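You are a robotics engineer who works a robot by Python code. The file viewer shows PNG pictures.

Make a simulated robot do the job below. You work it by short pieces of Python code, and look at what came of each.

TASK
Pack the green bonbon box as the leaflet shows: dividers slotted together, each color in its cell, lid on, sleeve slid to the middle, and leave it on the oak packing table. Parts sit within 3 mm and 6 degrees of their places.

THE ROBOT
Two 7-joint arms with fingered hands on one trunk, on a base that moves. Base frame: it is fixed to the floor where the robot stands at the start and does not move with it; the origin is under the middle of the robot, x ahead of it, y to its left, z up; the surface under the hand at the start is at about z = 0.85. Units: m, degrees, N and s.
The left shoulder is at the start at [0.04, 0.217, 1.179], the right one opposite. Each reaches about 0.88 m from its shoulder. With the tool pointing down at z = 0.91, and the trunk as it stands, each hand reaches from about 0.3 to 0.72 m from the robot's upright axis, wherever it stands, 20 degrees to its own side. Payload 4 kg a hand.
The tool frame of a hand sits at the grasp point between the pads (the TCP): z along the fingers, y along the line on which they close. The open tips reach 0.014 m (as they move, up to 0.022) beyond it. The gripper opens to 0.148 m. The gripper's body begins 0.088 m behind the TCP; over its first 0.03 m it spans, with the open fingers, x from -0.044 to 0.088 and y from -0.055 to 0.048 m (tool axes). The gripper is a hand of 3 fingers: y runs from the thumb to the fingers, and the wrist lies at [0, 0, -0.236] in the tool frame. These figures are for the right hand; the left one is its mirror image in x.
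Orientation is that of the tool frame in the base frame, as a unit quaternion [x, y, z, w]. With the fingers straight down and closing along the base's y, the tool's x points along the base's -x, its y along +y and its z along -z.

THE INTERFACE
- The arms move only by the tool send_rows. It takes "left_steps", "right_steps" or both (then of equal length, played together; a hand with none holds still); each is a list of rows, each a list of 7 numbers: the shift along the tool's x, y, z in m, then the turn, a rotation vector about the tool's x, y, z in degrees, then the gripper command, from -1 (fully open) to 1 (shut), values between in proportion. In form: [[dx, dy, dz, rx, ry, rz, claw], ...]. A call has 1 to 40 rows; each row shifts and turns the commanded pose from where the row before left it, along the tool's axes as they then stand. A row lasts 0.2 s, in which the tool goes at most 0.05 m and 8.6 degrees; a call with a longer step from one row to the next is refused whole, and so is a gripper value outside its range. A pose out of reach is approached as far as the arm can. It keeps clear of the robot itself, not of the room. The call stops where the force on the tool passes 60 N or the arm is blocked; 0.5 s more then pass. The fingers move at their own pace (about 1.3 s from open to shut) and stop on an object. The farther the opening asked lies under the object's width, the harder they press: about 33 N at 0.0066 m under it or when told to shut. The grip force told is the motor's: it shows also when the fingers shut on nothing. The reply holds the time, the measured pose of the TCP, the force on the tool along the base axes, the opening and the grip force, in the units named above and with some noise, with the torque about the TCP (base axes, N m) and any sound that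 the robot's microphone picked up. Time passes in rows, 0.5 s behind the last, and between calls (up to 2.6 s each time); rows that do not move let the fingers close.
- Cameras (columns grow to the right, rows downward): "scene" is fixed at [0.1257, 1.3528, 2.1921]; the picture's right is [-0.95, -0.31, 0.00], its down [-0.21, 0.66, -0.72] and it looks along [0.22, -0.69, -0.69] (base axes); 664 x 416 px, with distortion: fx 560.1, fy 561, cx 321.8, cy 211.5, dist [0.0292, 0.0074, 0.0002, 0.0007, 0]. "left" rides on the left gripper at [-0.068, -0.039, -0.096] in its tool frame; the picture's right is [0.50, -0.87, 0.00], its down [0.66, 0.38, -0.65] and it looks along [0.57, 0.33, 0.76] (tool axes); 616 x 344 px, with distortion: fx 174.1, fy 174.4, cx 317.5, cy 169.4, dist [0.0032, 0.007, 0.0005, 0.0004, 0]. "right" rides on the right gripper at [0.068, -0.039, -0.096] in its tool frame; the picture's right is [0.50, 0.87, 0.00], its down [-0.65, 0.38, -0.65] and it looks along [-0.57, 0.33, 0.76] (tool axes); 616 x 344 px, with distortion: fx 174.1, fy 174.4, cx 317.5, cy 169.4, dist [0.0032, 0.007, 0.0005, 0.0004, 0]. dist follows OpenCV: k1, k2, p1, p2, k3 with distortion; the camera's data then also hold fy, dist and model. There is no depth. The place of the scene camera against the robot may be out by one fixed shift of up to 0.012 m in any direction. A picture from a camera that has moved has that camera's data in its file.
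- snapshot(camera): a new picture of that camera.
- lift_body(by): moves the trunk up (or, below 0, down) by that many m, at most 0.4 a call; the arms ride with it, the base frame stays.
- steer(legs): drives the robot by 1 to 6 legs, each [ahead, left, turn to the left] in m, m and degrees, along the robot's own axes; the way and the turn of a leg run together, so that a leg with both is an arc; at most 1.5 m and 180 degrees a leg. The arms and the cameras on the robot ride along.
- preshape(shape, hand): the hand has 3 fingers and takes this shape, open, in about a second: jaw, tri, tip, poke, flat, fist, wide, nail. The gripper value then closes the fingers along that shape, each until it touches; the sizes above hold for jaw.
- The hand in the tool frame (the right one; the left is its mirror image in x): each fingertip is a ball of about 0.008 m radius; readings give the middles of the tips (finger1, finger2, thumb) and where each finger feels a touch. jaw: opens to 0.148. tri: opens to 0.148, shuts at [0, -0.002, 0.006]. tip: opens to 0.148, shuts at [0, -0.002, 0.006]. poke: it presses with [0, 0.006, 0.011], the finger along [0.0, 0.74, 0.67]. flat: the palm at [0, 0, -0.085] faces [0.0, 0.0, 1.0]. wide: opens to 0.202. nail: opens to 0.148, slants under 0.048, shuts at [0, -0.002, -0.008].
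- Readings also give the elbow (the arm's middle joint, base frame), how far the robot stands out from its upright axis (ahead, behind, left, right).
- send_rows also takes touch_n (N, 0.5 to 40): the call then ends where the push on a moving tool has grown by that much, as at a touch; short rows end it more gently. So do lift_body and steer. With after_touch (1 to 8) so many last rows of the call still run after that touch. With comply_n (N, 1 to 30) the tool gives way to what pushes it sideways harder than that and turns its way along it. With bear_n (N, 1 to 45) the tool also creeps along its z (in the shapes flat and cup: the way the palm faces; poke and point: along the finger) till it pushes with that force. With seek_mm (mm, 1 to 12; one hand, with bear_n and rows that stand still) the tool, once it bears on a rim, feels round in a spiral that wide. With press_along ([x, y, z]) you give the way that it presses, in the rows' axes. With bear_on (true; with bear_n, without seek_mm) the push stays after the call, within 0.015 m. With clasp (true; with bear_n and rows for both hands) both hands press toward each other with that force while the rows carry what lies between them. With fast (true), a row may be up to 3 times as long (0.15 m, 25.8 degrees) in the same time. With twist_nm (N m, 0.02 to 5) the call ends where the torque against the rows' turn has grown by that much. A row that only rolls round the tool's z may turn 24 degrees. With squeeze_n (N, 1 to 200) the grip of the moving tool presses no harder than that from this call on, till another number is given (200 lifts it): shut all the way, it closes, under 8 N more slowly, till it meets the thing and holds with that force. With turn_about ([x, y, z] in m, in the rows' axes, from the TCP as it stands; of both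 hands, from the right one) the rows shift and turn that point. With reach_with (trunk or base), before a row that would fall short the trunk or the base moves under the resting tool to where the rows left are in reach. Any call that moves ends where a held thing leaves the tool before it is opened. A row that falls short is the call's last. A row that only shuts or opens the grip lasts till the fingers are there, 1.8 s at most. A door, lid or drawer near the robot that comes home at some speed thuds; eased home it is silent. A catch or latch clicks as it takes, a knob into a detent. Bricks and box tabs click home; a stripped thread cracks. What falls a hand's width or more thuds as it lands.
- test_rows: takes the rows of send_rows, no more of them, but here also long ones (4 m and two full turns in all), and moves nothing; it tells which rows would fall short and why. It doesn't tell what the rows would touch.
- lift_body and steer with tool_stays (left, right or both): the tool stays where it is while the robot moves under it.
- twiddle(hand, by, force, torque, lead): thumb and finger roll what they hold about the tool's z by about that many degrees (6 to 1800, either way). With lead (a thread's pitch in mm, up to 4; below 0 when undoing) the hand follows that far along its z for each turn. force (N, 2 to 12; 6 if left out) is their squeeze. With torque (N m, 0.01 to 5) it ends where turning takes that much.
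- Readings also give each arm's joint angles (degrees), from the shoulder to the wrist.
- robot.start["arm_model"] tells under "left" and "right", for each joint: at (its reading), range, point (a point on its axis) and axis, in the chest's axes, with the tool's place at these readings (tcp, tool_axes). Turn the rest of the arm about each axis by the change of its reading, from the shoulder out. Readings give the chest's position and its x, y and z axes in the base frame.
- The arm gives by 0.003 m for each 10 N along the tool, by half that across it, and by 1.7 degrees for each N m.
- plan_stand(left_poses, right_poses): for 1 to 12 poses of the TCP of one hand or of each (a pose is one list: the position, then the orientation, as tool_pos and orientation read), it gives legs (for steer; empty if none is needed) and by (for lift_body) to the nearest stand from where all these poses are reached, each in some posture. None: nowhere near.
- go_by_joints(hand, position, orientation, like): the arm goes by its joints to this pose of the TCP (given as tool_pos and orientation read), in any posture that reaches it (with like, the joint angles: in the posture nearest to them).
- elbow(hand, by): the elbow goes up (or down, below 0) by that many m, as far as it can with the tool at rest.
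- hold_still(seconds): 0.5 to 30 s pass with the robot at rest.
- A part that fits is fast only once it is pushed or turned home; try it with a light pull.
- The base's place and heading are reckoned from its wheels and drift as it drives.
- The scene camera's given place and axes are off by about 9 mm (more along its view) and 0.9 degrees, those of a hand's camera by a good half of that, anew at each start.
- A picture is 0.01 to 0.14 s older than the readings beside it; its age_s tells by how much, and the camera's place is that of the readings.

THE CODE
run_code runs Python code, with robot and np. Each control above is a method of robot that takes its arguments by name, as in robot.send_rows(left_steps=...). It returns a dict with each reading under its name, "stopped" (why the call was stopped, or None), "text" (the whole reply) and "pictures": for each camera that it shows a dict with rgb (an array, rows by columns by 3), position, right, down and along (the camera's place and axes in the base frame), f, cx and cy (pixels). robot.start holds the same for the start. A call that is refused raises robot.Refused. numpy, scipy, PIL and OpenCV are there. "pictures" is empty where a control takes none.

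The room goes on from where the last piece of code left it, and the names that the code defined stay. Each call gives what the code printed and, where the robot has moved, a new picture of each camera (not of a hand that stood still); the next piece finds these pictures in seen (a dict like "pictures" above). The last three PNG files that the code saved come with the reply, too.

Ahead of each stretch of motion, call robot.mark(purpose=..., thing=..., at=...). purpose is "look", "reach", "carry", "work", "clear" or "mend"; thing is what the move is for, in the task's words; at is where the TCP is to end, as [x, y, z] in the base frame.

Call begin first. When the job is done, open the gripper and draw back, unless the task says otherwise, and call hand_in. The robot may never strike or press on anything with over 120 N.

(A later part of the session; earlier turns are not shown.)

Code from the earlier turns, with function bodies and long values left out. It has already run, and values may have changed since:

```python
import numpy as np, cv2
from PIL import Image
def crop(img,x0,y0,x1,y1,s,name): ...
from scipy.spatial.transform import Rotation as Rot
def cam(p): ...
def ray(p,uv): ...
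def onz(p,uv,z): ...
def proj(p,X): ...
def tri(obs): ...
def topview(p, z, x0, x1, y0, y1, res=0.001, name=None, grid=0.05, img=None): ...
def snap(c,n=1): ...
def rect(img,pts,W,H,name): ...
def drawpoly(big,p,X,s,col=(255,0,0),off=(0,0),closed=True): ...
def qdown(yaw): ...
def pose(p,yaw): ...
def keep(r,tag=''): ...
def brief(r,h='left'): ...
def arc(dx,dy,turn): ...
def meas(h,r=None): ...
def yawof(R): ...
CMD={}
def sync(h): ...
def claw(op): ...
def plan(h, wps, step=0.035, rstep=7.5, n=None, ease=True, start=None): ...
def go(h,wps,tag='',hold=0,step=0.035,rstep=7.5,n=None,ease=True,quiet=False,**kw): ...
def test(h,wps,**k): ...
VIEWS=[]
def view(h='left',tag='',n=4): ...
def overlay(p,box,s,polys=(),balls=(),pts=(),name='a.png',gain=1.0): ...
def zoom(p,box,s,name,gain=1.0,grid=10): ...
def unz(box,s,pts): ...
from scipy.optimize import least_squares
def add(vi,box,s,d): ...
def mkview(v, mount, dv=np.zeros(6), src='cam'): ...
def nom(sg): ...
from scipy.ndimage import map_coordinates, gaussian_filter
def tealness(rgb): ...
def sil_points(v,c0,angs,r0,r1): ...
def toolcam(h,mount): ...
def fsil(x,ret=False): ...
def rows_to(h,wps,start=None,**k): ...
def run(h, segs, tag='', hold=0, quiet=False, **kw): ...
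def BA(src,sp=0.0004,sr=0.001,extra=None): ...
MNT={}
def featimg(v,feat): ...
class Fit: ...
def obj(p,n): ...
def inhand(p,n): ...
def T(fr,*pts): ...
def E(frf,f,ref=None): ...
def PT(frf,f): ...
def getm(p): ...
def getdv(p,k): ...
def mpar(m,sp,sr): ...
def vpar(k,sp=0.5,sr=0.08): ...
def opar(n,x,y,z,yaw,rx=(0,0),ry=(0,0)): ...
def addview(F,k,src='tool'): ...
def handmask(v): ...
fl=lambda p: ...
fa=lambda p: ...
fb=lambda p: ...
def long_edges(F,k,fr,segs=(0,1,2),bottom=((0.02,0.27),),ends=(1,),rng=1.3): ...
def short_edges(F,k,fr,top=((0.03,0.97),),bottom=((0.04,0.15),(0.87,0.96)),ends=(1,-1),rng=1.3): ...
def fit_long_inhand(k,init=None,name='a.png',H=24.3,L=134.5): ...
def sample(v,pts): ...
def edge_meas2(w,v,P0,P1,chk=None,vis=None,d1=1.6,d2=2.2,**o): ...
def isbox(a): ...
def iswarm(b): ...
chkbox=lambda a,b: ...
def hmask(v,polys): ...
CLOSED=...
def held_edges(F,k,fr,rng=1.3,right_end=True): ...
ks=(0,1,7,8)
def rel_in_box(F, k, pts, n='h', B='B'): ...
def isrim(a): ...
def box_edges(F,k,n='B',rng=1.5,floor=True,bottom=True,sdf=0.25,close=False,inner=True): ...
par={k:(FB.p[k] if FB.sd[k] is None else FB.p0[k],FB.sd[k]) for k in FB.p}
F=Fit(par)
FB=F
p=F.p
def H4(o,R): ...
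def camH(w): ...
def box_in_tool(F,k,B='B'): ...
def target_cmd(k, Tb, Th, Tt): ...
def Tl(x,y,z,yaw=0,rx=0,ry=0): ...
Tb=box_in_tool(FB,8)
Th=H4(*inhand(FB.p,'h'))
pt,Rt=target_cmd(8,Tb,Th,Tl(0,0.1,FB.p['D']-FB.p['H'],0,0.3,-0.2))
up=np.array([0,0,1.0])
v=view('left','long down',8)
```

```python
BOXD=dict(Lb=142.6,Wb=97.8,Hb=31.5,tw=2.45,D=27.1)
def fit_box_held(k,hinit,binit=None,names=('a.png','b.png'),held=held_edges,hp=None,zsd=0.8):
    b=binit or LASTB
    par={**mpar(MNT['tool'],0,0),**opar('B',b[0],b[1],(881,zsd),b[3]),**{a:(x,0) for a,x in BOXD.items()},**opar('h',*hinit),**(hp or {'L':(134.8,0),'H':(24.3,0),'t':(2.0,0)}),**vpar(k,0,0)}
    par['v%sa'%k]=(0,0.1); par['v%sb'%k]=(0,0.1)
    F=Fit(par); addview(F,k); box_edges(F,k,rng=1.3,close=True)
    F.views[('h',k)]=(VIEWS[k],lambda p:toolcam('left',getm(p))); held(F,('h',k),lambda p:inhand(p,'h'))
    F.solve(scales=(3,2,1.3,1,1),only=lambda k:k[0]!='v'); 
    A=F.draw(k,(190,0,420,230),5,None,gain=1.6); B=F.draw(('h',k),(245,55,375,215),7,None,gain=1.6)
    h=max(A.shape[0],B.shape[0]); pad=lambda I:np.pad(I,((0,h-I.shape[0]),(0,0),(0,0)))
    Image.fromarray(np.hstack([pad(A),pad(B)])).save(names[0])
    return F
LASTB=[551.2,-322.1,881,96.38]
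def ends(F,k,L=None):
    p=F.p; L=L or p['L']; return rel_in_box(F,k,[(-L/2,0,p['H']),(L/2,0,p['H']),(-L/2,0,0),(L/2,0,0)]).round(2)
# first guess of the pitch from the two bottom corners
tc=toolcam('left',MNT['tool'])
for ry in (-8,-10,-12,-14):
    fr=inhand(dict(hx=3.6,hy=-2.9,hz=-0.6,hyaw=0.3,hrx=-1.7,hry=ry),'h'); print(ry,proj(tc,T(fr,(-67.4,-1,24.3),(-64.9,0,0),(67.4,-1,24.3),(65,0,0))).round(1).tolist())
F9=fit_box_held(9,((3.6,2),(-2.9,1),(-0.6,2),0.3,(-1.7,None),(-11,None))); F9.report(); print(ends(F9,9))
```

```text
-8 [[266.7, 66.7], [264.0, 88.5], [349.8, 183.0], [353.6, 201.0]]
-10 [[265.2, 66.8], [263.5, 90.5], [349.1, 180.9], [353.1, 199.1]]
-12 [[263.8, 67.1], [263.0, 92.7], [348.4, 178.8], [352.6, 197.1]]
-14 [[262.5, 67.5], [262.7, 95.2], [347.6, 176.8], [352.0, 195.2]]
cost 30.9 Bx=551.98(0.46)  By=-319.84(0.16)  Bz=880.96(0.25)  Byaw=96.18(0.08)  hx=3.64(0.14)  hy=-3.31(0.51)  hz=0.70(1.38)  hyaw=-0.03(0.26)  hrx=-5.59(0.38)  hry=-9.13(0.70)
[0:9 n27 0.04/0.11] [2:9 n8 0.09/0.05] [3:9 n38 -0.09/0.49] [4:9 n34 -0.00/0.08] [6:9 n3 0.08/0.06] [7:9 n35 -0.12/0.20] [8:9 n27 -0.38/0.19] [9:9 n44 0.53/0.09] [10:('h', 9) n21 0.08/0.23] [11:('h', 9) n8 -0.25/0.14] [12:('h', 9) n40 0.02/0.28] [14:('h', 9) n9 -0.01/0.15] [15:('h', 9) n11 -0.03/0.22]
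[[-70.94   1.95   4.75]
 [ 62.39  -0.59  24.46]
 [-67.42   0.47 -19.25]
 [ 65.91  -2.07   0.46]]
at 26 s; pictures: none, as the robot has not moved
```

View /workdir/runs/start0/a.png

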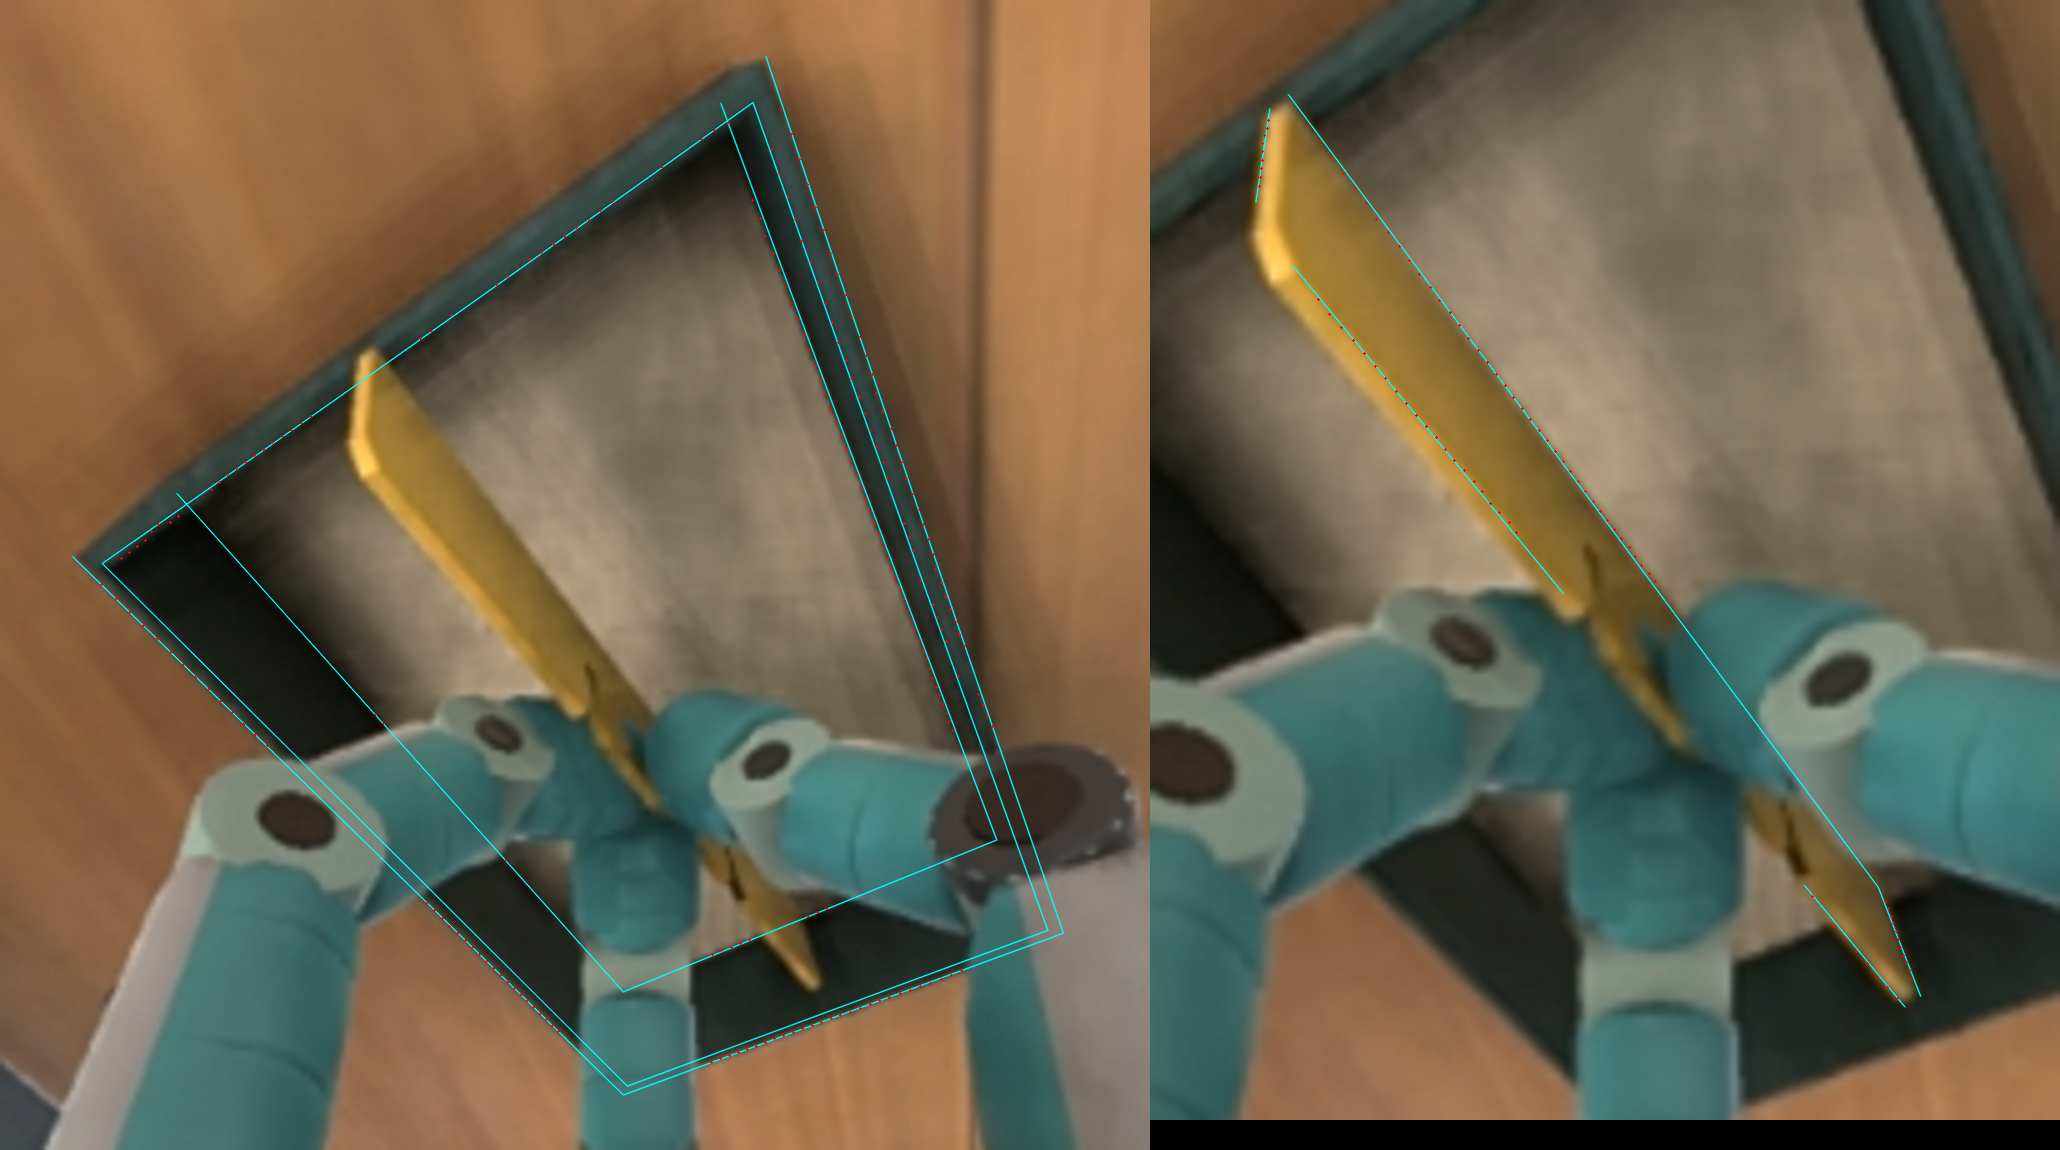

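```python
def held_edges2(F,k,fr,rng=1.0):
    o=dict(feat='rgb',rng=rng)
    Lh=lambda p:p['L']/2; th=lambda p:p['t']/2
    F.edges.append((k,E(fr,lambda p:((-Lh(p)+4,th(p),0),(-27,th(p),0)),(0,-1,0)),dict(feat='yel',pol=1,rng=rng,sd=0.25)))
    F.edges.append((k,E(fr,lambda p:((-Lh(p)+4,-th(p),0),(-27,-th(p),0)),(0,1,0)),dict(feat='lum',pol=1,rng=rng,thr=4)))
    F.edges.append((k,E(fr,lambda p:((28,th(p),0),(Lh(p)-4,th(p),0))),dict(o,sd=0.25)))
    F.edges.append((k,E(fr,lambda p:((-Lh(p),-th(p),p['H']),(0,-th(p),p['H'])),(0,0,-1)),dict(feat='B',pol=-1,rng=rng,t0=0.2)))
    F.edges.append((k,E(fr,lambda p:((0,-th(p),p['H']),(Lh(p),-th(p),p['H']))),dict(o,t0=0.5,t1=0.95)))
    F.edges.append((k,E(fr,lambda p:((-Lh(p),th(p),3),(-Lh(p),th(p),p['H']))),dict(o,sp=1.0,t0=0.15,t1=0.85)))
    F.edges.append((k,E(fr,lambda p:((Lh(p),-th(p),3),(Lh(p),-th(p),p['H']))),dict(o,sp=1.0,t0=0.15,t1=0.85)))
def fit_box_held(k,hinit,binit=None,name='a.png',held=held_edges2,hp=None,zsd=0.8,scales=(2,1.3,1,1),bscale=2.0,boxes=((190,0,420,230),(245,55,375,215))):
    b=binit or LASTB
    par={**mpar(MNT['tool'],0,0),**opar('B',b[0],b[1],(881,zsd),b[3]),**{a:(x,0) for a,x in BOXD.items()},**opar('h',*hinit),**(hp or {'L':(134.8,0),'H':(24.3,0),'t':(2.0,0)}),**vpar(k,0,0)}
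    par['v%sa'%k]=(0,0.1); par['v%sb'%k]=(0,0.1)
    F=Fit({a:(x[0],0 if a[0]=='h' else x[1]) for a,x in par.items()}); addview(F,k); box_edges(F,k,rng=1.3,close=True); F.solve(scales=(1.5*bscale,bscale,1.2),show=False)
    G=Fit(par); G.p.update(F.p); F=G; addview(F,k); box_edges(F,k,rng=1.0,close=True)
    if held:
        F.views[('h',k)]=(VIEWS[k],lambda p:toolcam('left',getm(p))); held(F,('h',k),lambda p:inhand(p,'h'))
    F.solve(scales=scales,only=lambda k:k[0]!='v'); 
    A=F.draw(k,boxes[0],4,None,gain=1.6)
    B=F.draw(('h',k),boxes[1],6,None,gain=1.6) if held else A[:,:1]
    h=max(A.shape[0],B.shape[0]); pad=lambda I:np.pad(I,((0,h-I.shape[0]),(0,0),(0,0)))
    Image.fromarray(np.hstack([pad(A),pad(B)])).save(name)
    return F
F9=fit_box_held(9,((3.6,2),(-2.9,1),(-0.6,2),0.3,(-1.7,None),(-12,None)),scales=(1,1,1)); F9.report(); print(ends(F9,9))
for v in VIEWS[-3:]:
    p,R=v['tool']; c,Rm,K,d=cam(v); print(v['tag'],(R.inv().apply(c-p)*1000).round(1), (v['cmd'][1].inv().apply(c-v['cmd'][0])*1000).round(1))
```

```text
cost 18.6 Bx=551.82(0.44)  By=-319.80(0.16)  Bz=881.01(0.25)  Byaw=96.12(0.08)  hx=4.39(0.15)  hy=-3.03(0.40)  hz=-1.23(1.04)  hyaw=0.41(0.21)  hrx=-2.33(0.31)  hry=-12.59(0.55)
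[0:9 n27 0.04/0.10] [2:9 n9 0.08/0.05] [3:9 n33 -0.03/0.21] [4:9 n34 -0.01/0.09] [6:9 n3 0.06/0.04] [7:9 n35 -0.17/0.20] [8:9 n27 -0.40/0.19] [9:9 n44 0.53/0.12] [10:('h', 9) n20 -0.19/0.09] [11:('h', 9) n22 -0.06/0.10] [12:('h', 9) n8 -0.07/0.17] [13:('h', 9) n31 -0.00/0.06] [15:('h', 9) n12 -0.04/0.11] [16:('h', 9) n12 -0.02/0.04]
[[-70.93   0.59  -1.38]
 [ 60.98  -1.3   26.35]
 [-65.93   0.44 -25.16]
 [ 65.97  -1.45   2.57]]
near box [-68.8 -37.5 -95.1] [-69.2 -35.2 -97. ]
above box [-68.  -36.8 -95.2] [-67.3 -35.9 -95.8]
long down [-67.1 -36.8 -94.2] [-67.1 -36.8 -94.2]
at 26 s; pictures: a.png
```

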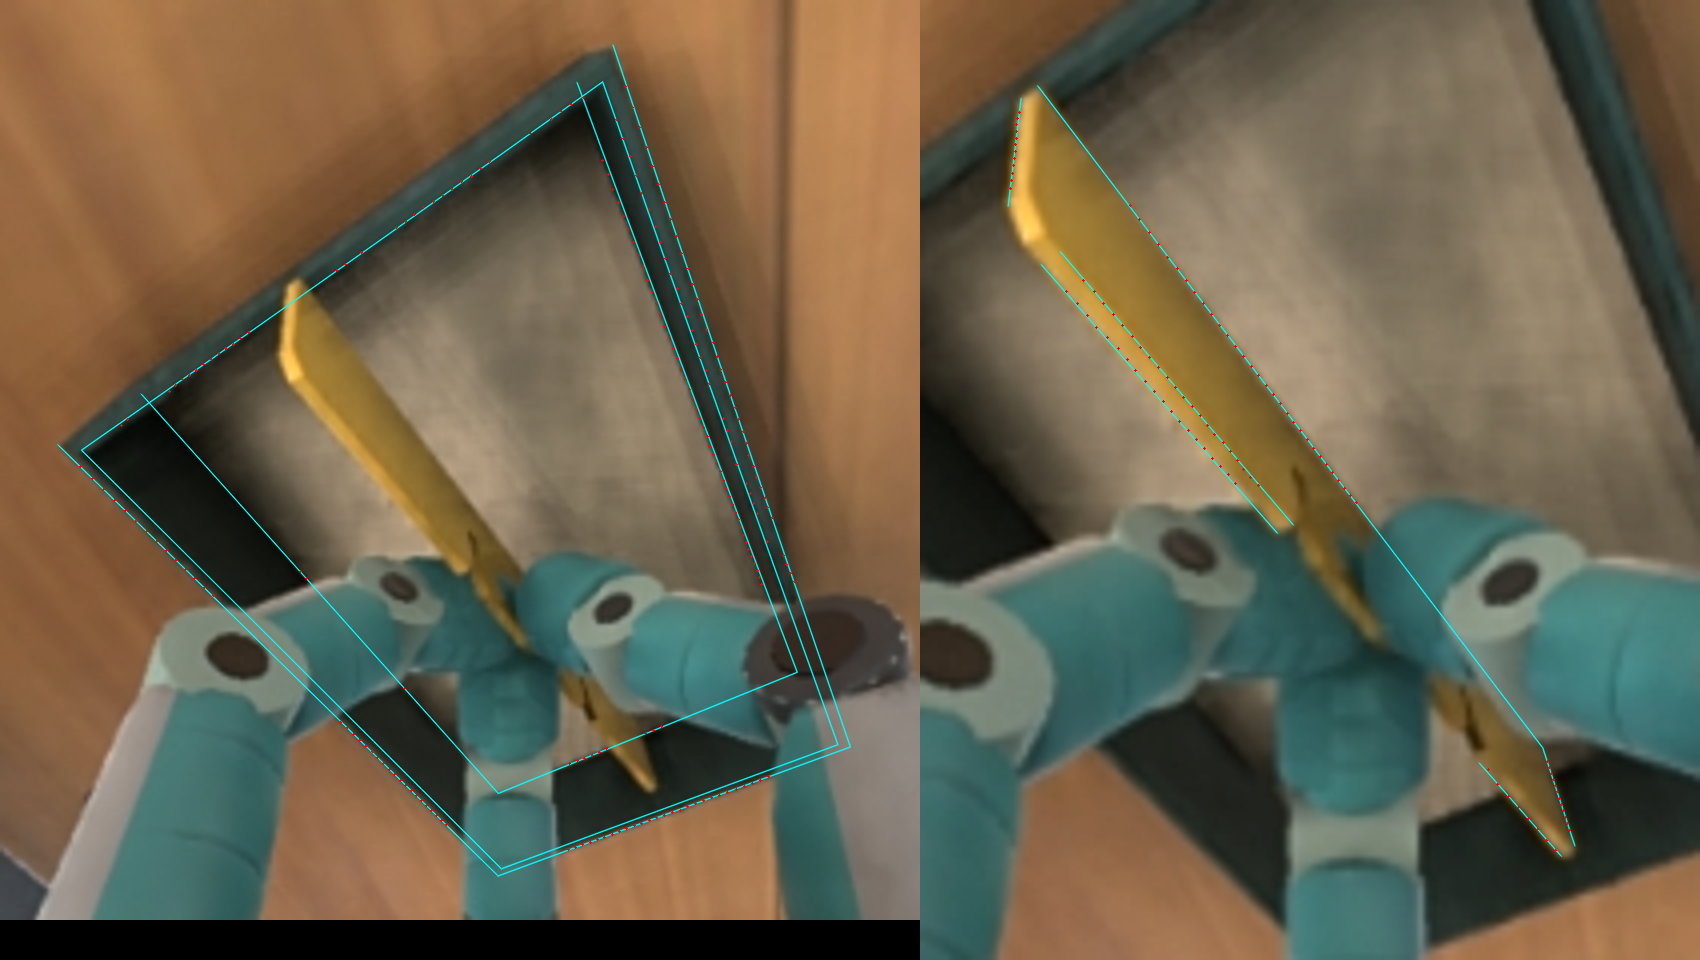

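```python
LASTB=[F9.p['Bx'],F9.p['By'],881,F9.p['Byaw']]
def about(pt_local,pos,**ang):
    M=Tl(0,0,0,**ang); M[:3,3]=np.array(pos)*1e-3-M[:3,:3]@(np.array(pt_local)*1e-3); return M
Tb=box_in_tool(F9,9); Th=H4(*inhand(F9.p,'h'))
pA,RA=target_cmd(9,Tb,Th,about((-67.4,0,24.3),(-67.0,0,-3.5),ry=-4,rx=0.3))
print(pA,np.degrees((CMD['left'][1].inv()*RA).as_rotvec()))
robot.mark(purpose='mend',thing='long divider',at=[float(x) for x in pA])
r=run('left',[([(pA,RA,None)],dict(n=5))],'level long',hold=2)
v=view('left','long levelled',8); v['mask']=hmask(v,CLOSED)
p=F9.p
F10=fit_box_held(10,((p['hx'],2),(p['hy'],1),(p['hz'],2),p['hyaw'],(p['hrx'],None),(p['hry'],None)),scales=(1,1,1),boxes=((190,0,420,230),(245,55,375,215))); F10.report(); print(ends(F10,10))
```

```text
[ 0.54821264 -0.31794282  0.90213656] [0.42445022 7.90125759 0.59487219]
level long rows 7 stopped None pos [ 0.5473 -0.3192  0.9019] yaw 96.52 err mm [-0.9 -1.3 -0.2] eang [-0.02  0.02  0.18]
   F [-0.2, -0.6, -0.2] M [0.01, -0.01, -0.03] open 0.0136 grip 12.1 J [77.5, 23.8, -82.2, 111.5, -141.4, 109.7, 80.6]
   tips [[-0.0063, 0.0044, 0.002], [0.0064, 0.0038, 0.0011], [0.0003, -0.01, 0.0024]]
   extra left_mean force [-0.06, -0.13, -0.32]
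   extra left_touch [None, None, [0.0003, -0.0047, 0.0025]]
   extra right_mean force [-0.04, -0.08, 0.02]
cost 34.1 Bx=550.99(0.43)  By=-321.78(0.19)  Bz=881.17(0.28)  Byaw=96.17(0.07)  hx=4.81(0.17)  hy=-2.19(0.48)  hz=-1.62(1.29)  hyaw=1.17(0.24)  hrx=0.75(0.40)  hry=-13.31(0.64)
[0:10 n11 0.02/0.09] [3:10 n58 0.20/0.15] [4:10 n34 0.21/0.24] [5:10 n34 -0.07/0.10] [7:10 n4 0.03/0.04] [8:10 n43 -0.05/0.30] [9:10 n31 -0.36/0.29] [10:10 n53 0.47/0.21] [11:10 n8 0.25/0.15] [14:('h', 10) n12 -0.07/0.33] [15:('h', 10) n6 0.44/0.45] [16:('h', 10) n30 -0.07/0.20] [18:('h', 10) n14 0.03/0.21] [19:('h', 10) n11 -0.06/0.32]
[[-67.23  -1.    -4.61]
 [ 67.13   0.43   6.15]
 [-65.31   0.38 -28.79]
 [ 69.05   1.81 -18.03]]
at 28 s; pictures: scene, left, a.png
```

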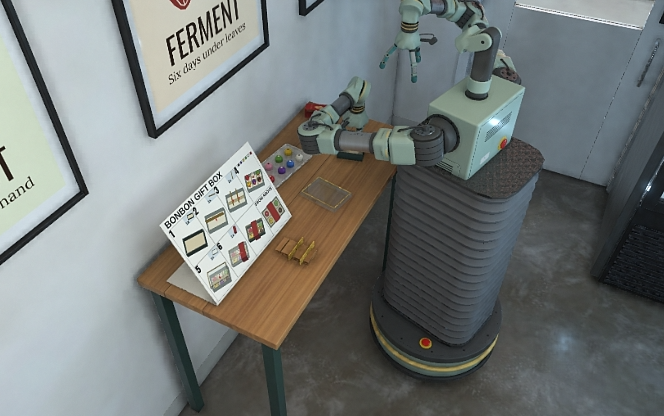

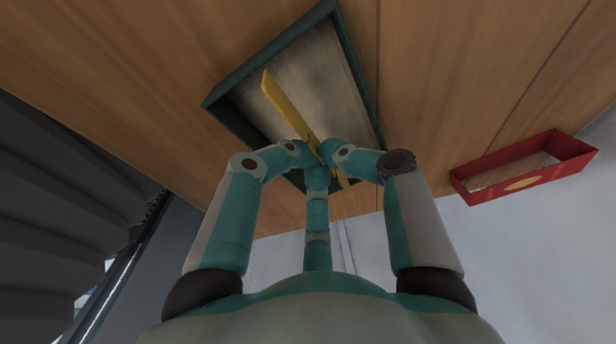

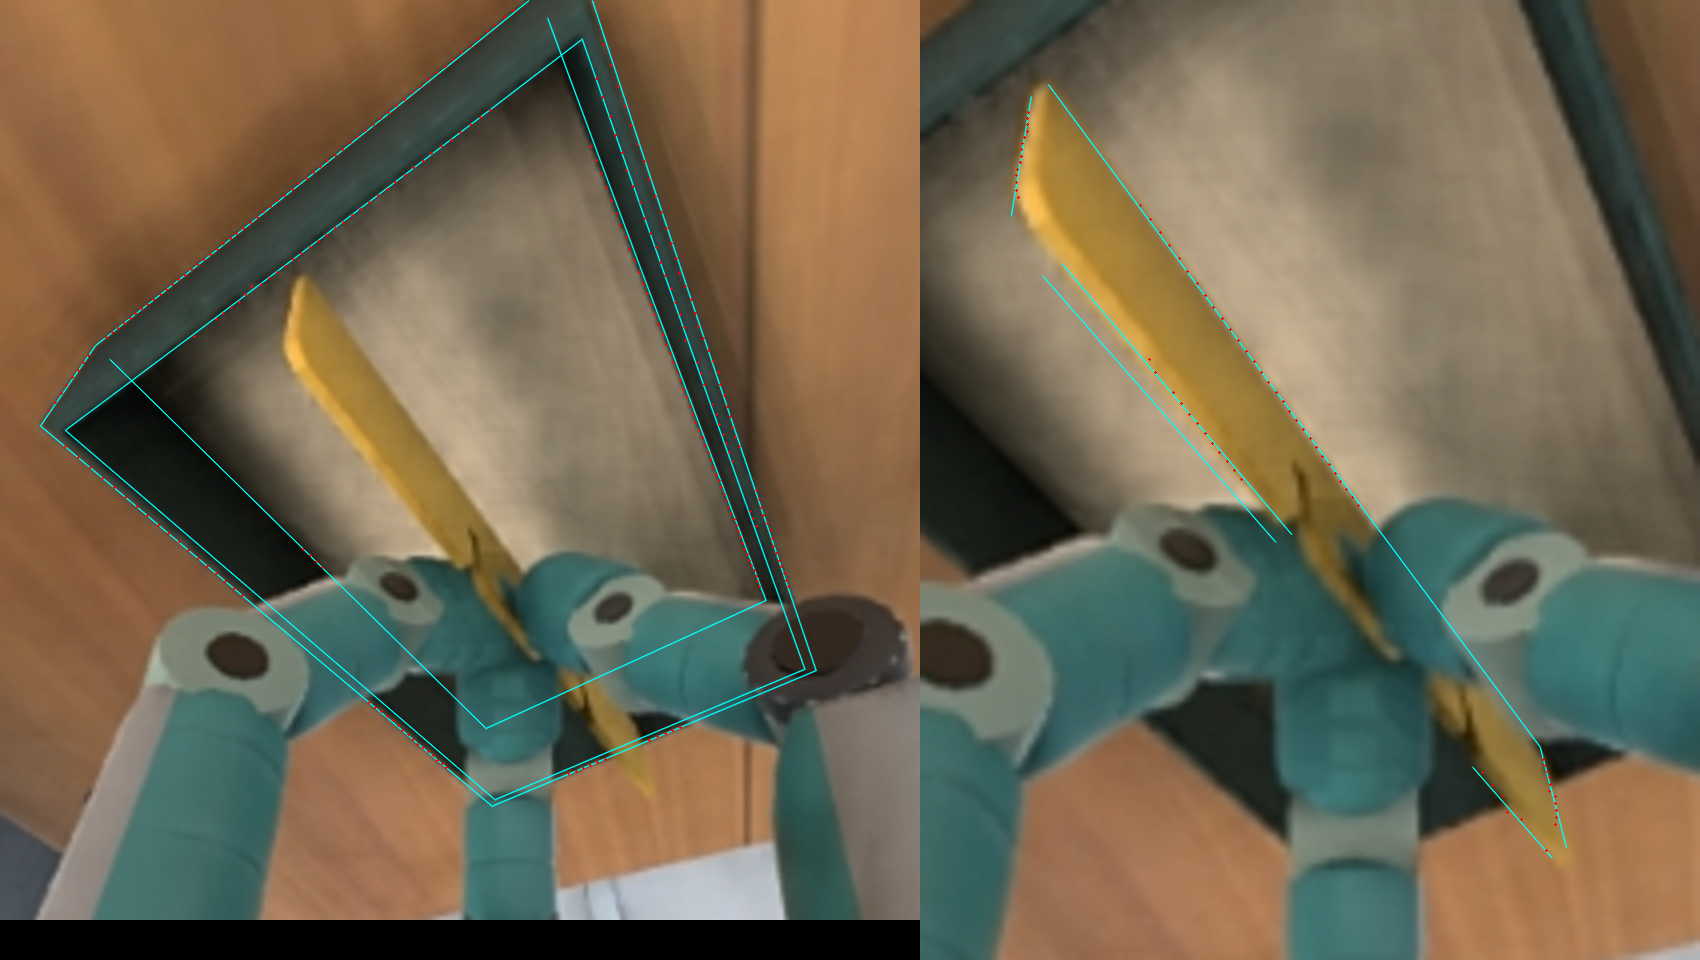

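```python
F10=fit_box_held(10,((4.2,2),(-3,1),(-1,2),0.3,(-2.3,None),(-10.3,None)),scales=(1.5,1,1)); F10.report(); print(ends(F10,10))
for k,F in ((8,FB),(9,F9),(10,F10)):
    Tb=box_in_tool(F,k); v=VIEWS[k]; tc=toolcam('left',MNT['tool'])
    Mc=camH(mkview(v,MNT['tool'],src='cam'))@np.linalg.inv(camH(tc))@Tb
    Mt=H4(v['tool'][0],v['tool'][1].as_matrix())@Tb; Mm=H4(v['cmd'][0],v['cmd'][1].as_matrix())@Tb
    print(k,'box by camera data',(Mc[:3,3]*1000).round(1),'by tool reading',(Mt[:3,3]*1000).round(1),'by aim',(Mm[:3,3]*1000).round(1))
```

```text
cost 29.6 Bx=550.99(0.43)  By=-321.78(0.19)  Bz=881.17(0.28)  Byaw=96.17(0.07)  hx=4.36(0.13)  hy=-2.45(0.45)  hz=-0.06(1.21)  hyaw=0.78(0.22)  hrx=-1.86(0.33)  hry=-10.46(0.59)
[0:10 n11 0.02/0.09] [3:10 n58 0.20/0.15] [4:10 n34 0.21/0.24] [5:10 n34 -0.07/0.10] [7:10 n4 0.03/0.04] [8:10 n43 -0.05/0.30] [9:10 n31 -0.36/0.29] [10:10 n53 0.47/0.21] [11:10 n8 0.25/0.15] [13:('h', 10) n22 -0.26/0.15] [14:('h', 10) n19 -0.11/0.15] [15:('h', 10) n7 0.08/0.18] [16:('h', 10) n31 -0.01/0.05] [18:('h', 10) n11 0.02/0.10] [19:('h', 10) n9 -0.07/0.35]
[[-66.41   0.07   0.51]
 [ 68.33   0.89   4.44]
 [-65.71   0.36 -23.78]
 [ 69.03   1.17 -19.85]]
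8 box by camera data [ 549.  -322.1  879.7] by tool reading [ 551.  -322.2  880.8] by aim [ 551.1 -320.9  880.1]
9 box by camera data [ 549.5 -320.8  879.1] by tool reading [ 551.4 -319.8  881.1] by aim [ 551.4 -319.8  881.1]
10 box by camera data [ 550.6 -321.8  880.5] by tool reading [ 550.7 -321.4  880.9] by aim [ 551.6 -320.1  881.1]
at 28 s; pictures: a.png
```

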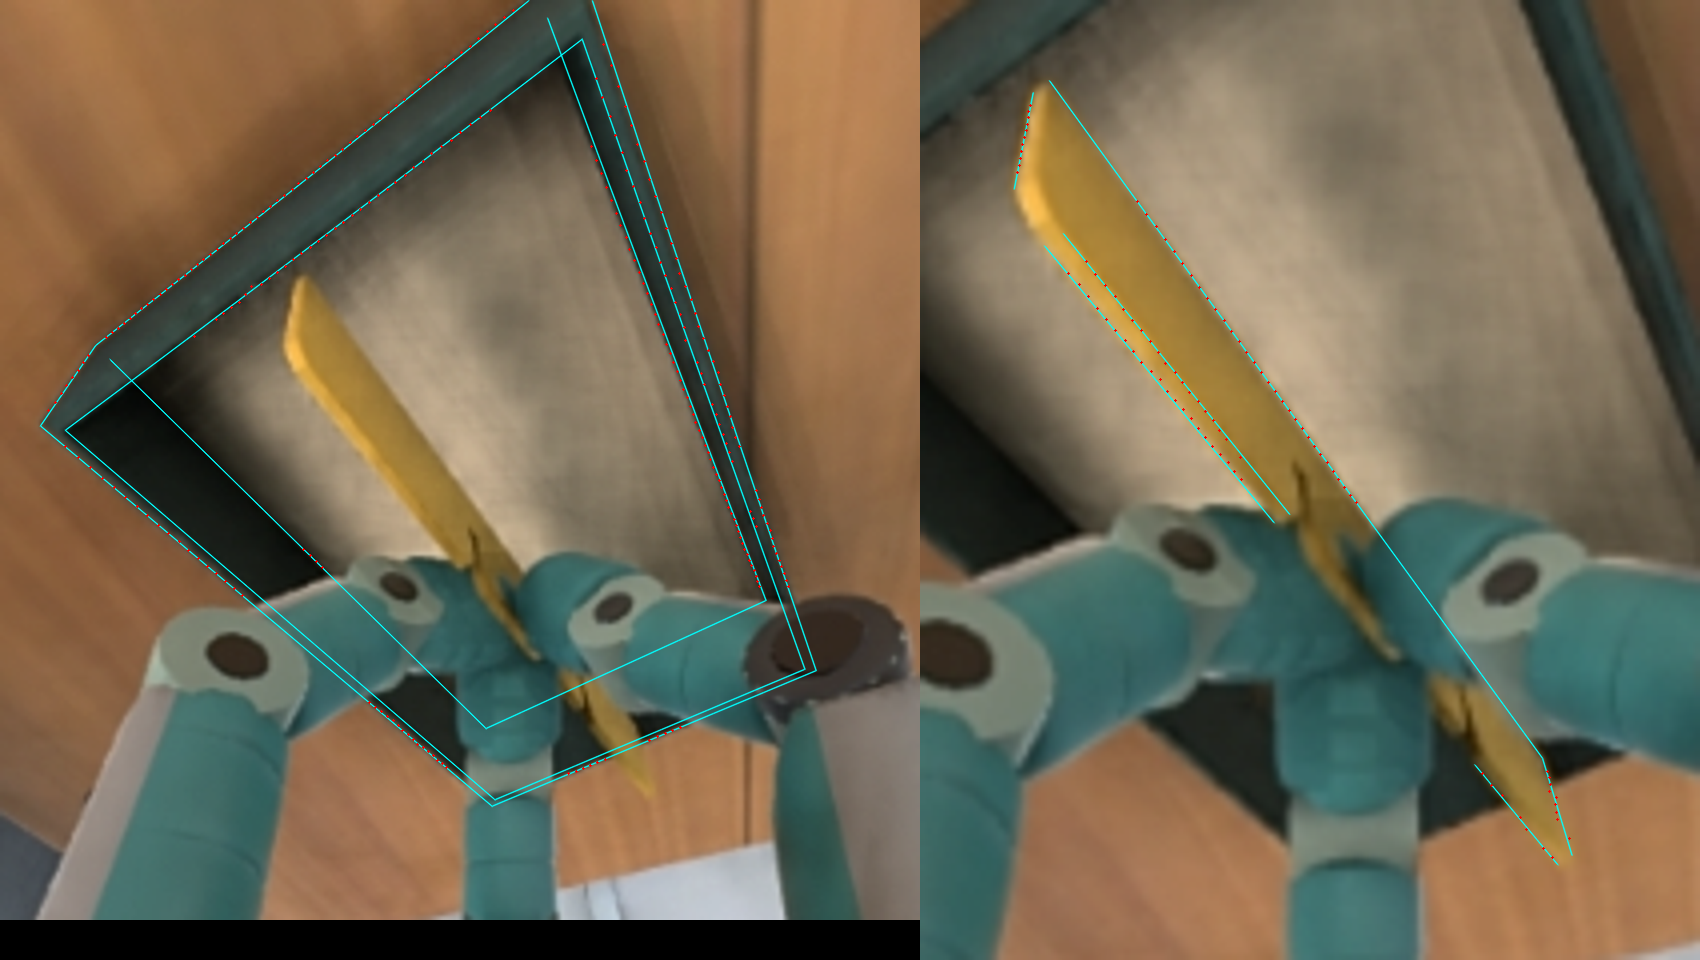

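```python
def woodmask(v):
    f=cv2.GaussianBlur(v['rgb'].astype(np.float32),(0,0),0.8)
    h=(f[...,1]-f[...,2])/(f[...,0]+1); q=(f[...,0]-f[...,1])/(f[...,0]+1)
    m=(q>0.17)&(q<0.42)&(h>0.08)&(h<0.32)&(f[...,0]>45)
    m=cv2.morphologyEx(m.astype(np.uint8),cv2.MORPH_CLOSE,np.ones((3,3),np.uint8))
    if v.get('mask') is not None: m[v['mask']]=0
    m[:3]=0;m[-3:]=0;m[:,:3]=0;m[:,-3:]=0
    return cv2.erode(m,np.ones((7,7),np.uint8))>0
def table_align(ka,kb,region,src='tool',res=0.0007,z=0.85,sr=0.3):
    va,vb=VIEWS[ka],VIEWS[kb]; wa=mkview(va,MNT['tool'],src=src)
    xs=np.arange(region[0],region[1],res); ys=np.arange(region[2],region[3],res); Xg,Yg=np.meshgrid(xs,ys,indexing='ij'); G=np.c_[Xg.ravel(),Yg.ravel(),np.full(Xg.size,z)]
    def ortho(w,I,order=cv2.INTER_CUBIC):
        uv=proj(w,G).reshape(*Xg.shape,2).astype(np.float32); return cv2.remap(I,uv[...,0],uv[...,1],order)
    La,Lb=[np.log(v['rgb'].astype(np.float32)@np.float32([0.4,0.45,0.15])+5) for v in (va,vb)]
    def ortho_f(w,I):
        uv=proj(w,G); return map_coordinates(I,[uv[:,1],uv[:,0]],order=1,mode='nearest').reshape(Xg.shape).astype(np.float32)
    m=(ortho(wa,woodmask(va).astype(np.uint8),0)>0)&(ortho(mkview(vb,MNT['tool'],src=src),woodmask(vb).astype(np.uint8),0)>0); mf=m.astype(np.float32)
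    def hp(I): 
        g=lambda J,s:cv2.GaussianBlur(J*mf,(0,0),s)/(cv2.GaussianBlur(mf,(0,0),s)+1e-4)
        return (g(I,1.3)-g(I,5))[m]
    A=hp(ortho_f(wa,La))
    def f(x): return np.r_[(hp(ortho_f(mkview(vb,MNT['tool'],np.r_[x[:3]*1e-3,np.radians(x[3:])],src),Lb))-A)/0.01/8,x[3:]/sr,x[:3]/5]
    def jac(x):
        f0=f(x); return np.array([(f(x+np.eye(6)[i]*(0.1 if i<3 else 0.03))-f0)/(0.1 if i<3 else 0.03) for i in range(6)]).T
    s=least_squares(f,np.zeros(6),jac=jac,loss='soft_l1',f_scale=0.15,max_nfev=25)
    B=s.fun[:-6]*0.08+A
    return s.x,np.sqrt(np.diag(np.linalg.inv(s.jac.T@s.jac))),np.corrcoef(A,B)[0,1],m.sum()
for ka,kb in ((8,9),(8,10),(9,10),(7,8)):
    for src in ('tool','cam'):
        x,sd,cc,n=table_align(ka,kb,(0.4,0.76,-0.5,-0.17),src); print(ka,kb,src,x.round(2),sd.round(2),round(cc,2),n)
```

```text
8 9 tool [-0.91 -1.04 -0.45 -0.04 -0.02  0.1 ] [0.08 0.13 0.05 0.03 0.02 0.02] 0.97 94426
8 9 cam [-1.01 -0.15  0.68 -0.04 -0.1   0.04] [0.08 0.13 0.05 0.03 0.02 0.02] 0.97 93732
8 10 tool [-0.21 -0.66  0.06  0.05 -0.15 -0.05] [0.1  0.14 0.06 0.03 0.02 0.03] 0.96 87562
8 10 cam [-1.65 -0.13 -0.58 -0.01  0.01 -0.02] [0.09 0.14 0.06 0.03 0.02 0.03] 0.97 86778
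9 10 tool [ 0.76  0.34  0.55  0.1  -0.13 -0.14] [0.09 0.14 0.06 0.03 0.02 0.03] 0.97 87369
9 10 cam [-0.68  0.01 -1.27  0.02  0.1  -0.07] [0.09 0.14 0.06 0.03 0.02 0.02] 0.98 86951
7 8 tool [ 0.54 -0.09  0.94  0.01  0.11 -0.1 ] [0.13 0.23 0.09 0.04 0.03 0.03] 0.97 53375
7 8 cam [0.64 0.14 0.85 0.1  0.15 0.11] [0.13 0.24 0.09 0.05 0.03 0.03] 0.97 52697
at 28 s; pictures: none, as the robot has not moved
```

```python
LASTB=[F10.p['Bx'],F10.p['By'],881,F10.p['Byaw']]
Tb=box_in_tool(F10,10); Th=H4(*inhand(F10.p,'h'))
pB,RB=target_cmd(10,Tb,Th,Tl(0.3,0,BOXD['D']-24.3-5.5))
p,R=CMD['left']; print(p,pB,np.degrees((R.inv()*RB).as_rotvec()))
robot.mark(purpose='carry',thing='long divider',at=[float(x) for x in pB-0.005*up])
r=run('left',[([(p-0.006*up,R,None)],dict(n=2,ease=False)),([(pB,RB,None)],dict(n=4,ease=False))],'long deeper',hold=2,touch_n=2.5)
v=view('left','long deeper',8); v['mask']=hmask(v,CLOSED)
p=F10.p
F11=fit_box_held(11,((p['hx'],2),(p['hy'],1),(p['hz'],2),p['hyaw'],(p['hrx'],None),(p['hry'],None)),scales=(1.5,1,1)); F11.report(); print(ends(F11,11))
```

```text
[ 0.54821264 -0.31794282  0.90213656] [ 0.54876259 -0.31647888  0.88292958] [-0.60976685  1.64622435 -0.52921838]
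long deeper rows 8 stopped None pos [ 0.5474 -0.3182  0.882 ] yaw 96.67 err mm [-1.4 -1.7 -0.9] eang [ 0.29  0.02 -0.09]
   F [0.5, -0.2, 0.0] M [0.0, 0.03, 0.0] open 0.0136 grip 11.9 J [74.3, 25.0, -81.9, 111.7, -142.6, 106.7, 81.1]
   tips [[-0.0063, 0.0044, 0.002], [0.0064, 0.0038, 0.0011], [0.0003, -0.01, 0.0024]]
   extra left_mean force [-0.27, -0.07, 0.09]
   extra left_touch [None, None, [0.0004, -0.004, 0.0031]]
   extra right_mean force [-0.1, -0.08, -0.39]
cost 36.5 Bx=551.39(0.20)  By=-321.94(0.13)  Bz=881.43(0.20)  Byaw=96.12(0.06)  hx=4.65(0.28)  hy=-3.24(0.72)  hz=-1.76(1.86)  hyaw=1.13(0.37)  hrx=-2.59(0.47)  hry=-11.09(1.03)
[0:11 n23 0.07/0.09] [2:11 n3 0.08/0.08] [3:11 n59 0.13/0.22] [4:11 n26 0.27/0.29] [5:11 n31 -0.05/0.07] [7:11 n3 0.26/0.09] [8:11 n33 -0.46/0.25] [9:11 n24 -0.34/0.22] [10:11 n40 0.48/0.22] [11:11 n11 0.05/0.11] [12:11 n3 0.43/0.11] [13:('h', 11) n21 -0.01/0.09] [14:('h', 11) n22 -0.01/0.04] [15:('h', 11) n8 -0.08/0.04] [16:('h', 11) n31 -0.02/0.15] [18:('h', 11) n7 -0.07/0.46] [19:('h', 11) n12 -0.02/0.07]
[[-67.18   0.07  19.63]
 [ 67.6    1.36  21.57]
 [-66.83  -0.27  -4.67]
 [ 67.95   1.01  -2.72]]
at 29 s; pictures: scene, left, a.png
```

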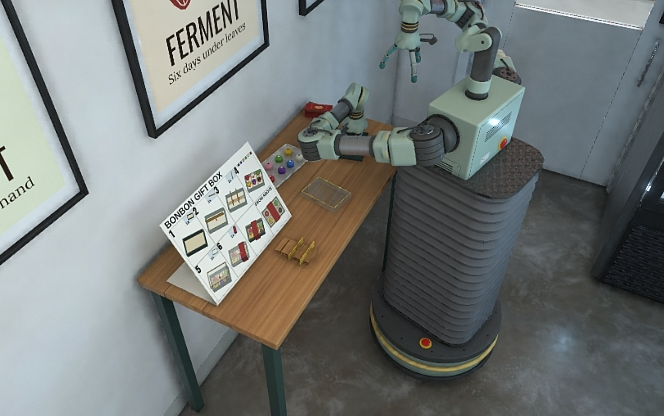

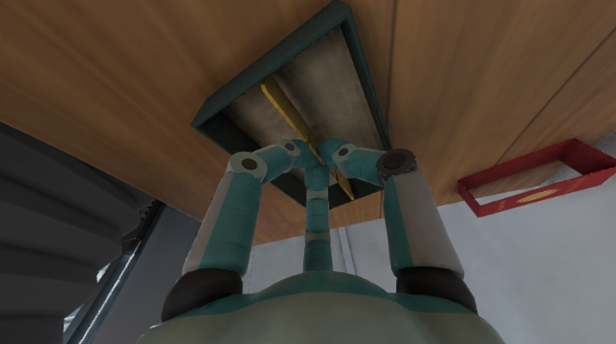

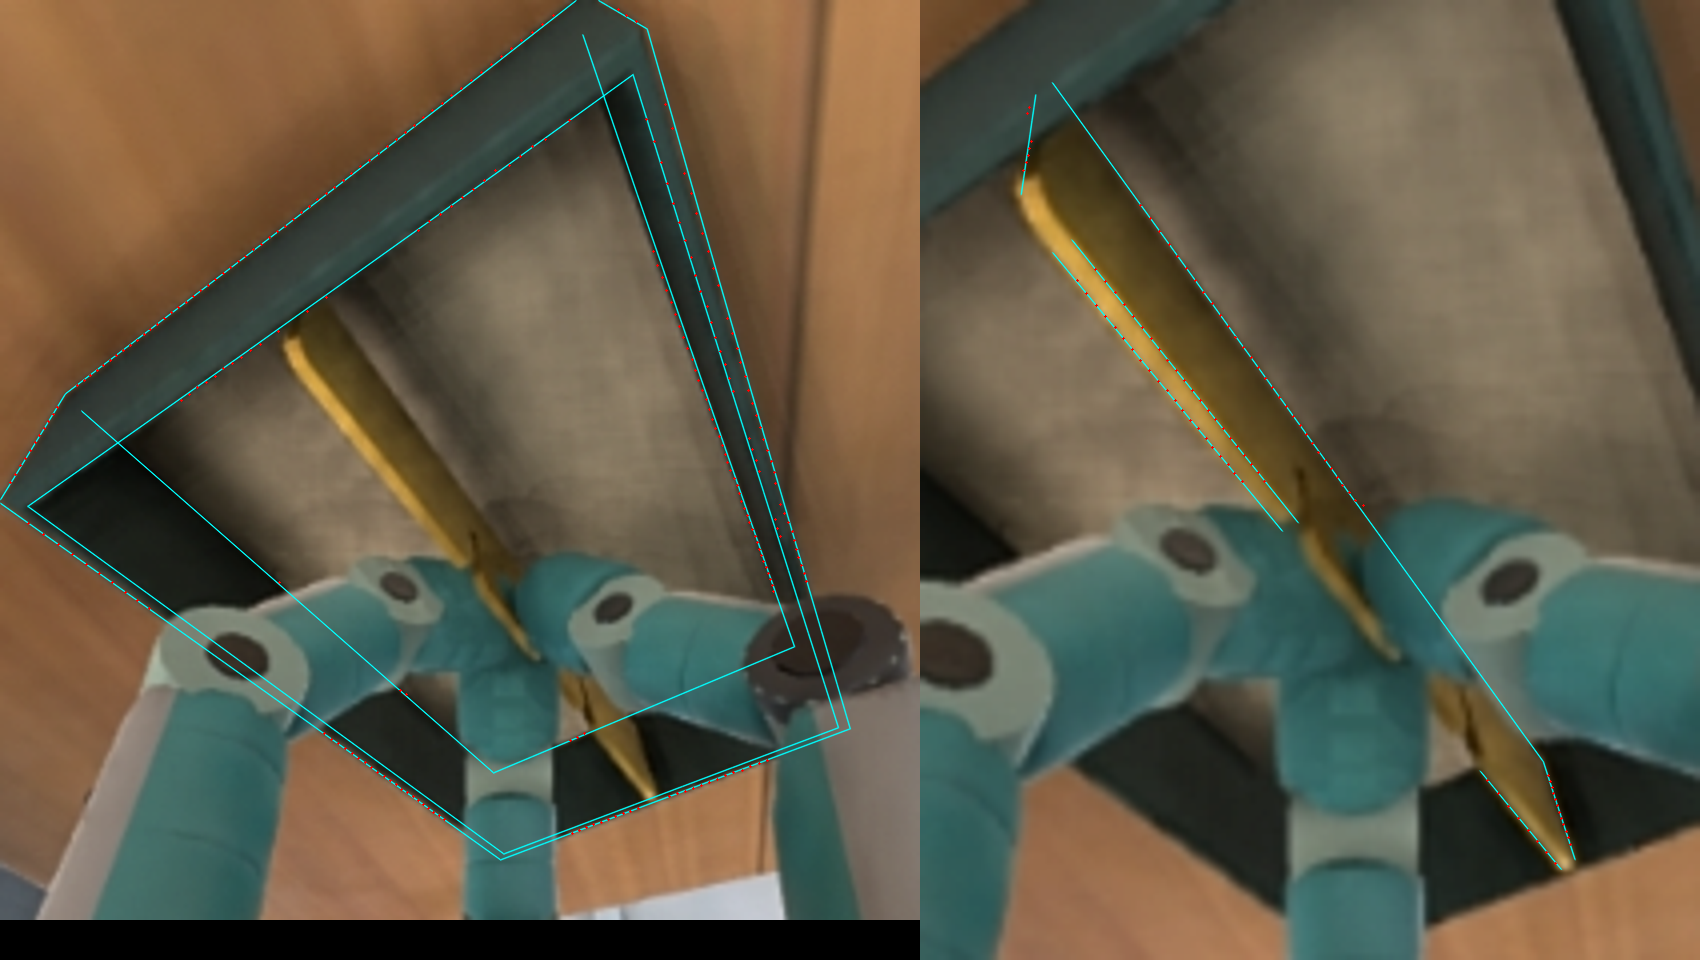

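```python
LASTB=[F11.p['Bx'],F11.p['By'],881,F11.p['Byaw']]
Tb=box_in_tool(F11,11); Th=H4(*inhand(F11.p,'h'))
pC,RC=target_cmd(11,Tb,Th,Tl(0.2,0.0,BOXD['D']-24.3,ry=-0.3))
p,R=CMD['left']; print(p,pC,np.degrees((R.inv()*RC).as_rotvec()))
r=run('left',[([(pC+0.0035*up,RC,None)],dict(n=2,ease=False)),([(pC-0.004*up,RC,None)],dict(step=0.0006,ease=False))],'long to floor',touch_n=1.5)
v=view('left','long on floor',8); v['mask']=hmask(v,CLOSED)
p=F11.p
F12=fit_box_held(12,((p['hx'],2),(p['hy'],1),(p['hz'],2),p['hyaw'],(p['hrx'],None),(p['hry'],None)),scales=(1.5,1,1)); F12.report(); print(ends(F12,12))
```

```text
[ 0.54876259 -0.31647888  0.88292958] [ 0.54909402 -0.31613157  0.87635022] [ 0.89984777  0.52326316 -0.40246552]
long to floor rows 15 stopped stopped in row 10 (left hand): the force on the tool changed by as much as was asked; the commanded pose now lies on the row's line, as far along as the tool got pos [ 0.5481 -0.3174  0.8751] yaw 97.22 err mm [-1.  -1.3  2.7] eang [ 0.2   0.18 -0.1 ]
   F [-0.6, -0.5, 2.0] M [0.02, 0.01, 0.01] open 0.0136 grip 12.5 J [73.6, 25.2, -82.3, 112.1, -144.2, 106.1, 82.2]
   tips [[-0.0063, 0.0044, 0.002], [0.0064, 0.0038, 0.0011], [0.0003, -0.01, 0.0024]]
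   extra left_touch [None, None, [0.0, -0.0038, 0.0025]]
   extra stopped in row 10 (left hand) the force on the tool changed by as much as was asked; the commanded pose now lies on the row's line, as far along as the tool got
cost 39.1 Bx=550.97(0.17)  By=-321.27(0.10)  Bz=880.57(0.17)  Byaw=96.03(0.06)  hx=3.80(0.50)  hy=-3.24(0.54)  hz=-2.03(1.40)  hyaw=1.43(0.29)  hrx=-0.75(0.44)  hry=-11.47(0.84)
[0:12 n27 0.13/0.09] [2:12 n4 0.15/0.06] [3:12 n60 0.08/0.21] [4:12 n28 0.19/0.25] [5:12 n35 -0.05/0.06] [7:12 n8 0.25/0.06] [8:12 n32 -0.57/0.24] [9:12 n21 -0.42/0.18] [10:12 n33 0.57/0.16] [11:12 n12 0.04/0.10] [12:12 n7 0.15/0.22] [13:('h', 12) n21 0.05/0.10] [14:('h', 12) n22 0.01/0.03] [15:('h', 12) n8 -0.04/0.14] [16:('h', 12) n19 0.03/0.38] [18:('h', 12) n2 -0.01/0.44] [19:('h', 12) n12 0.05/0.16]
[[-68.38  -1.7   25.76]
 [ 66.4   -1.23  27.68]
 [-68.04  -0.99   1.47]
 [ 66.74  -0.52   3.39]]
at 32 s; pictures: scene, left, a.png
```

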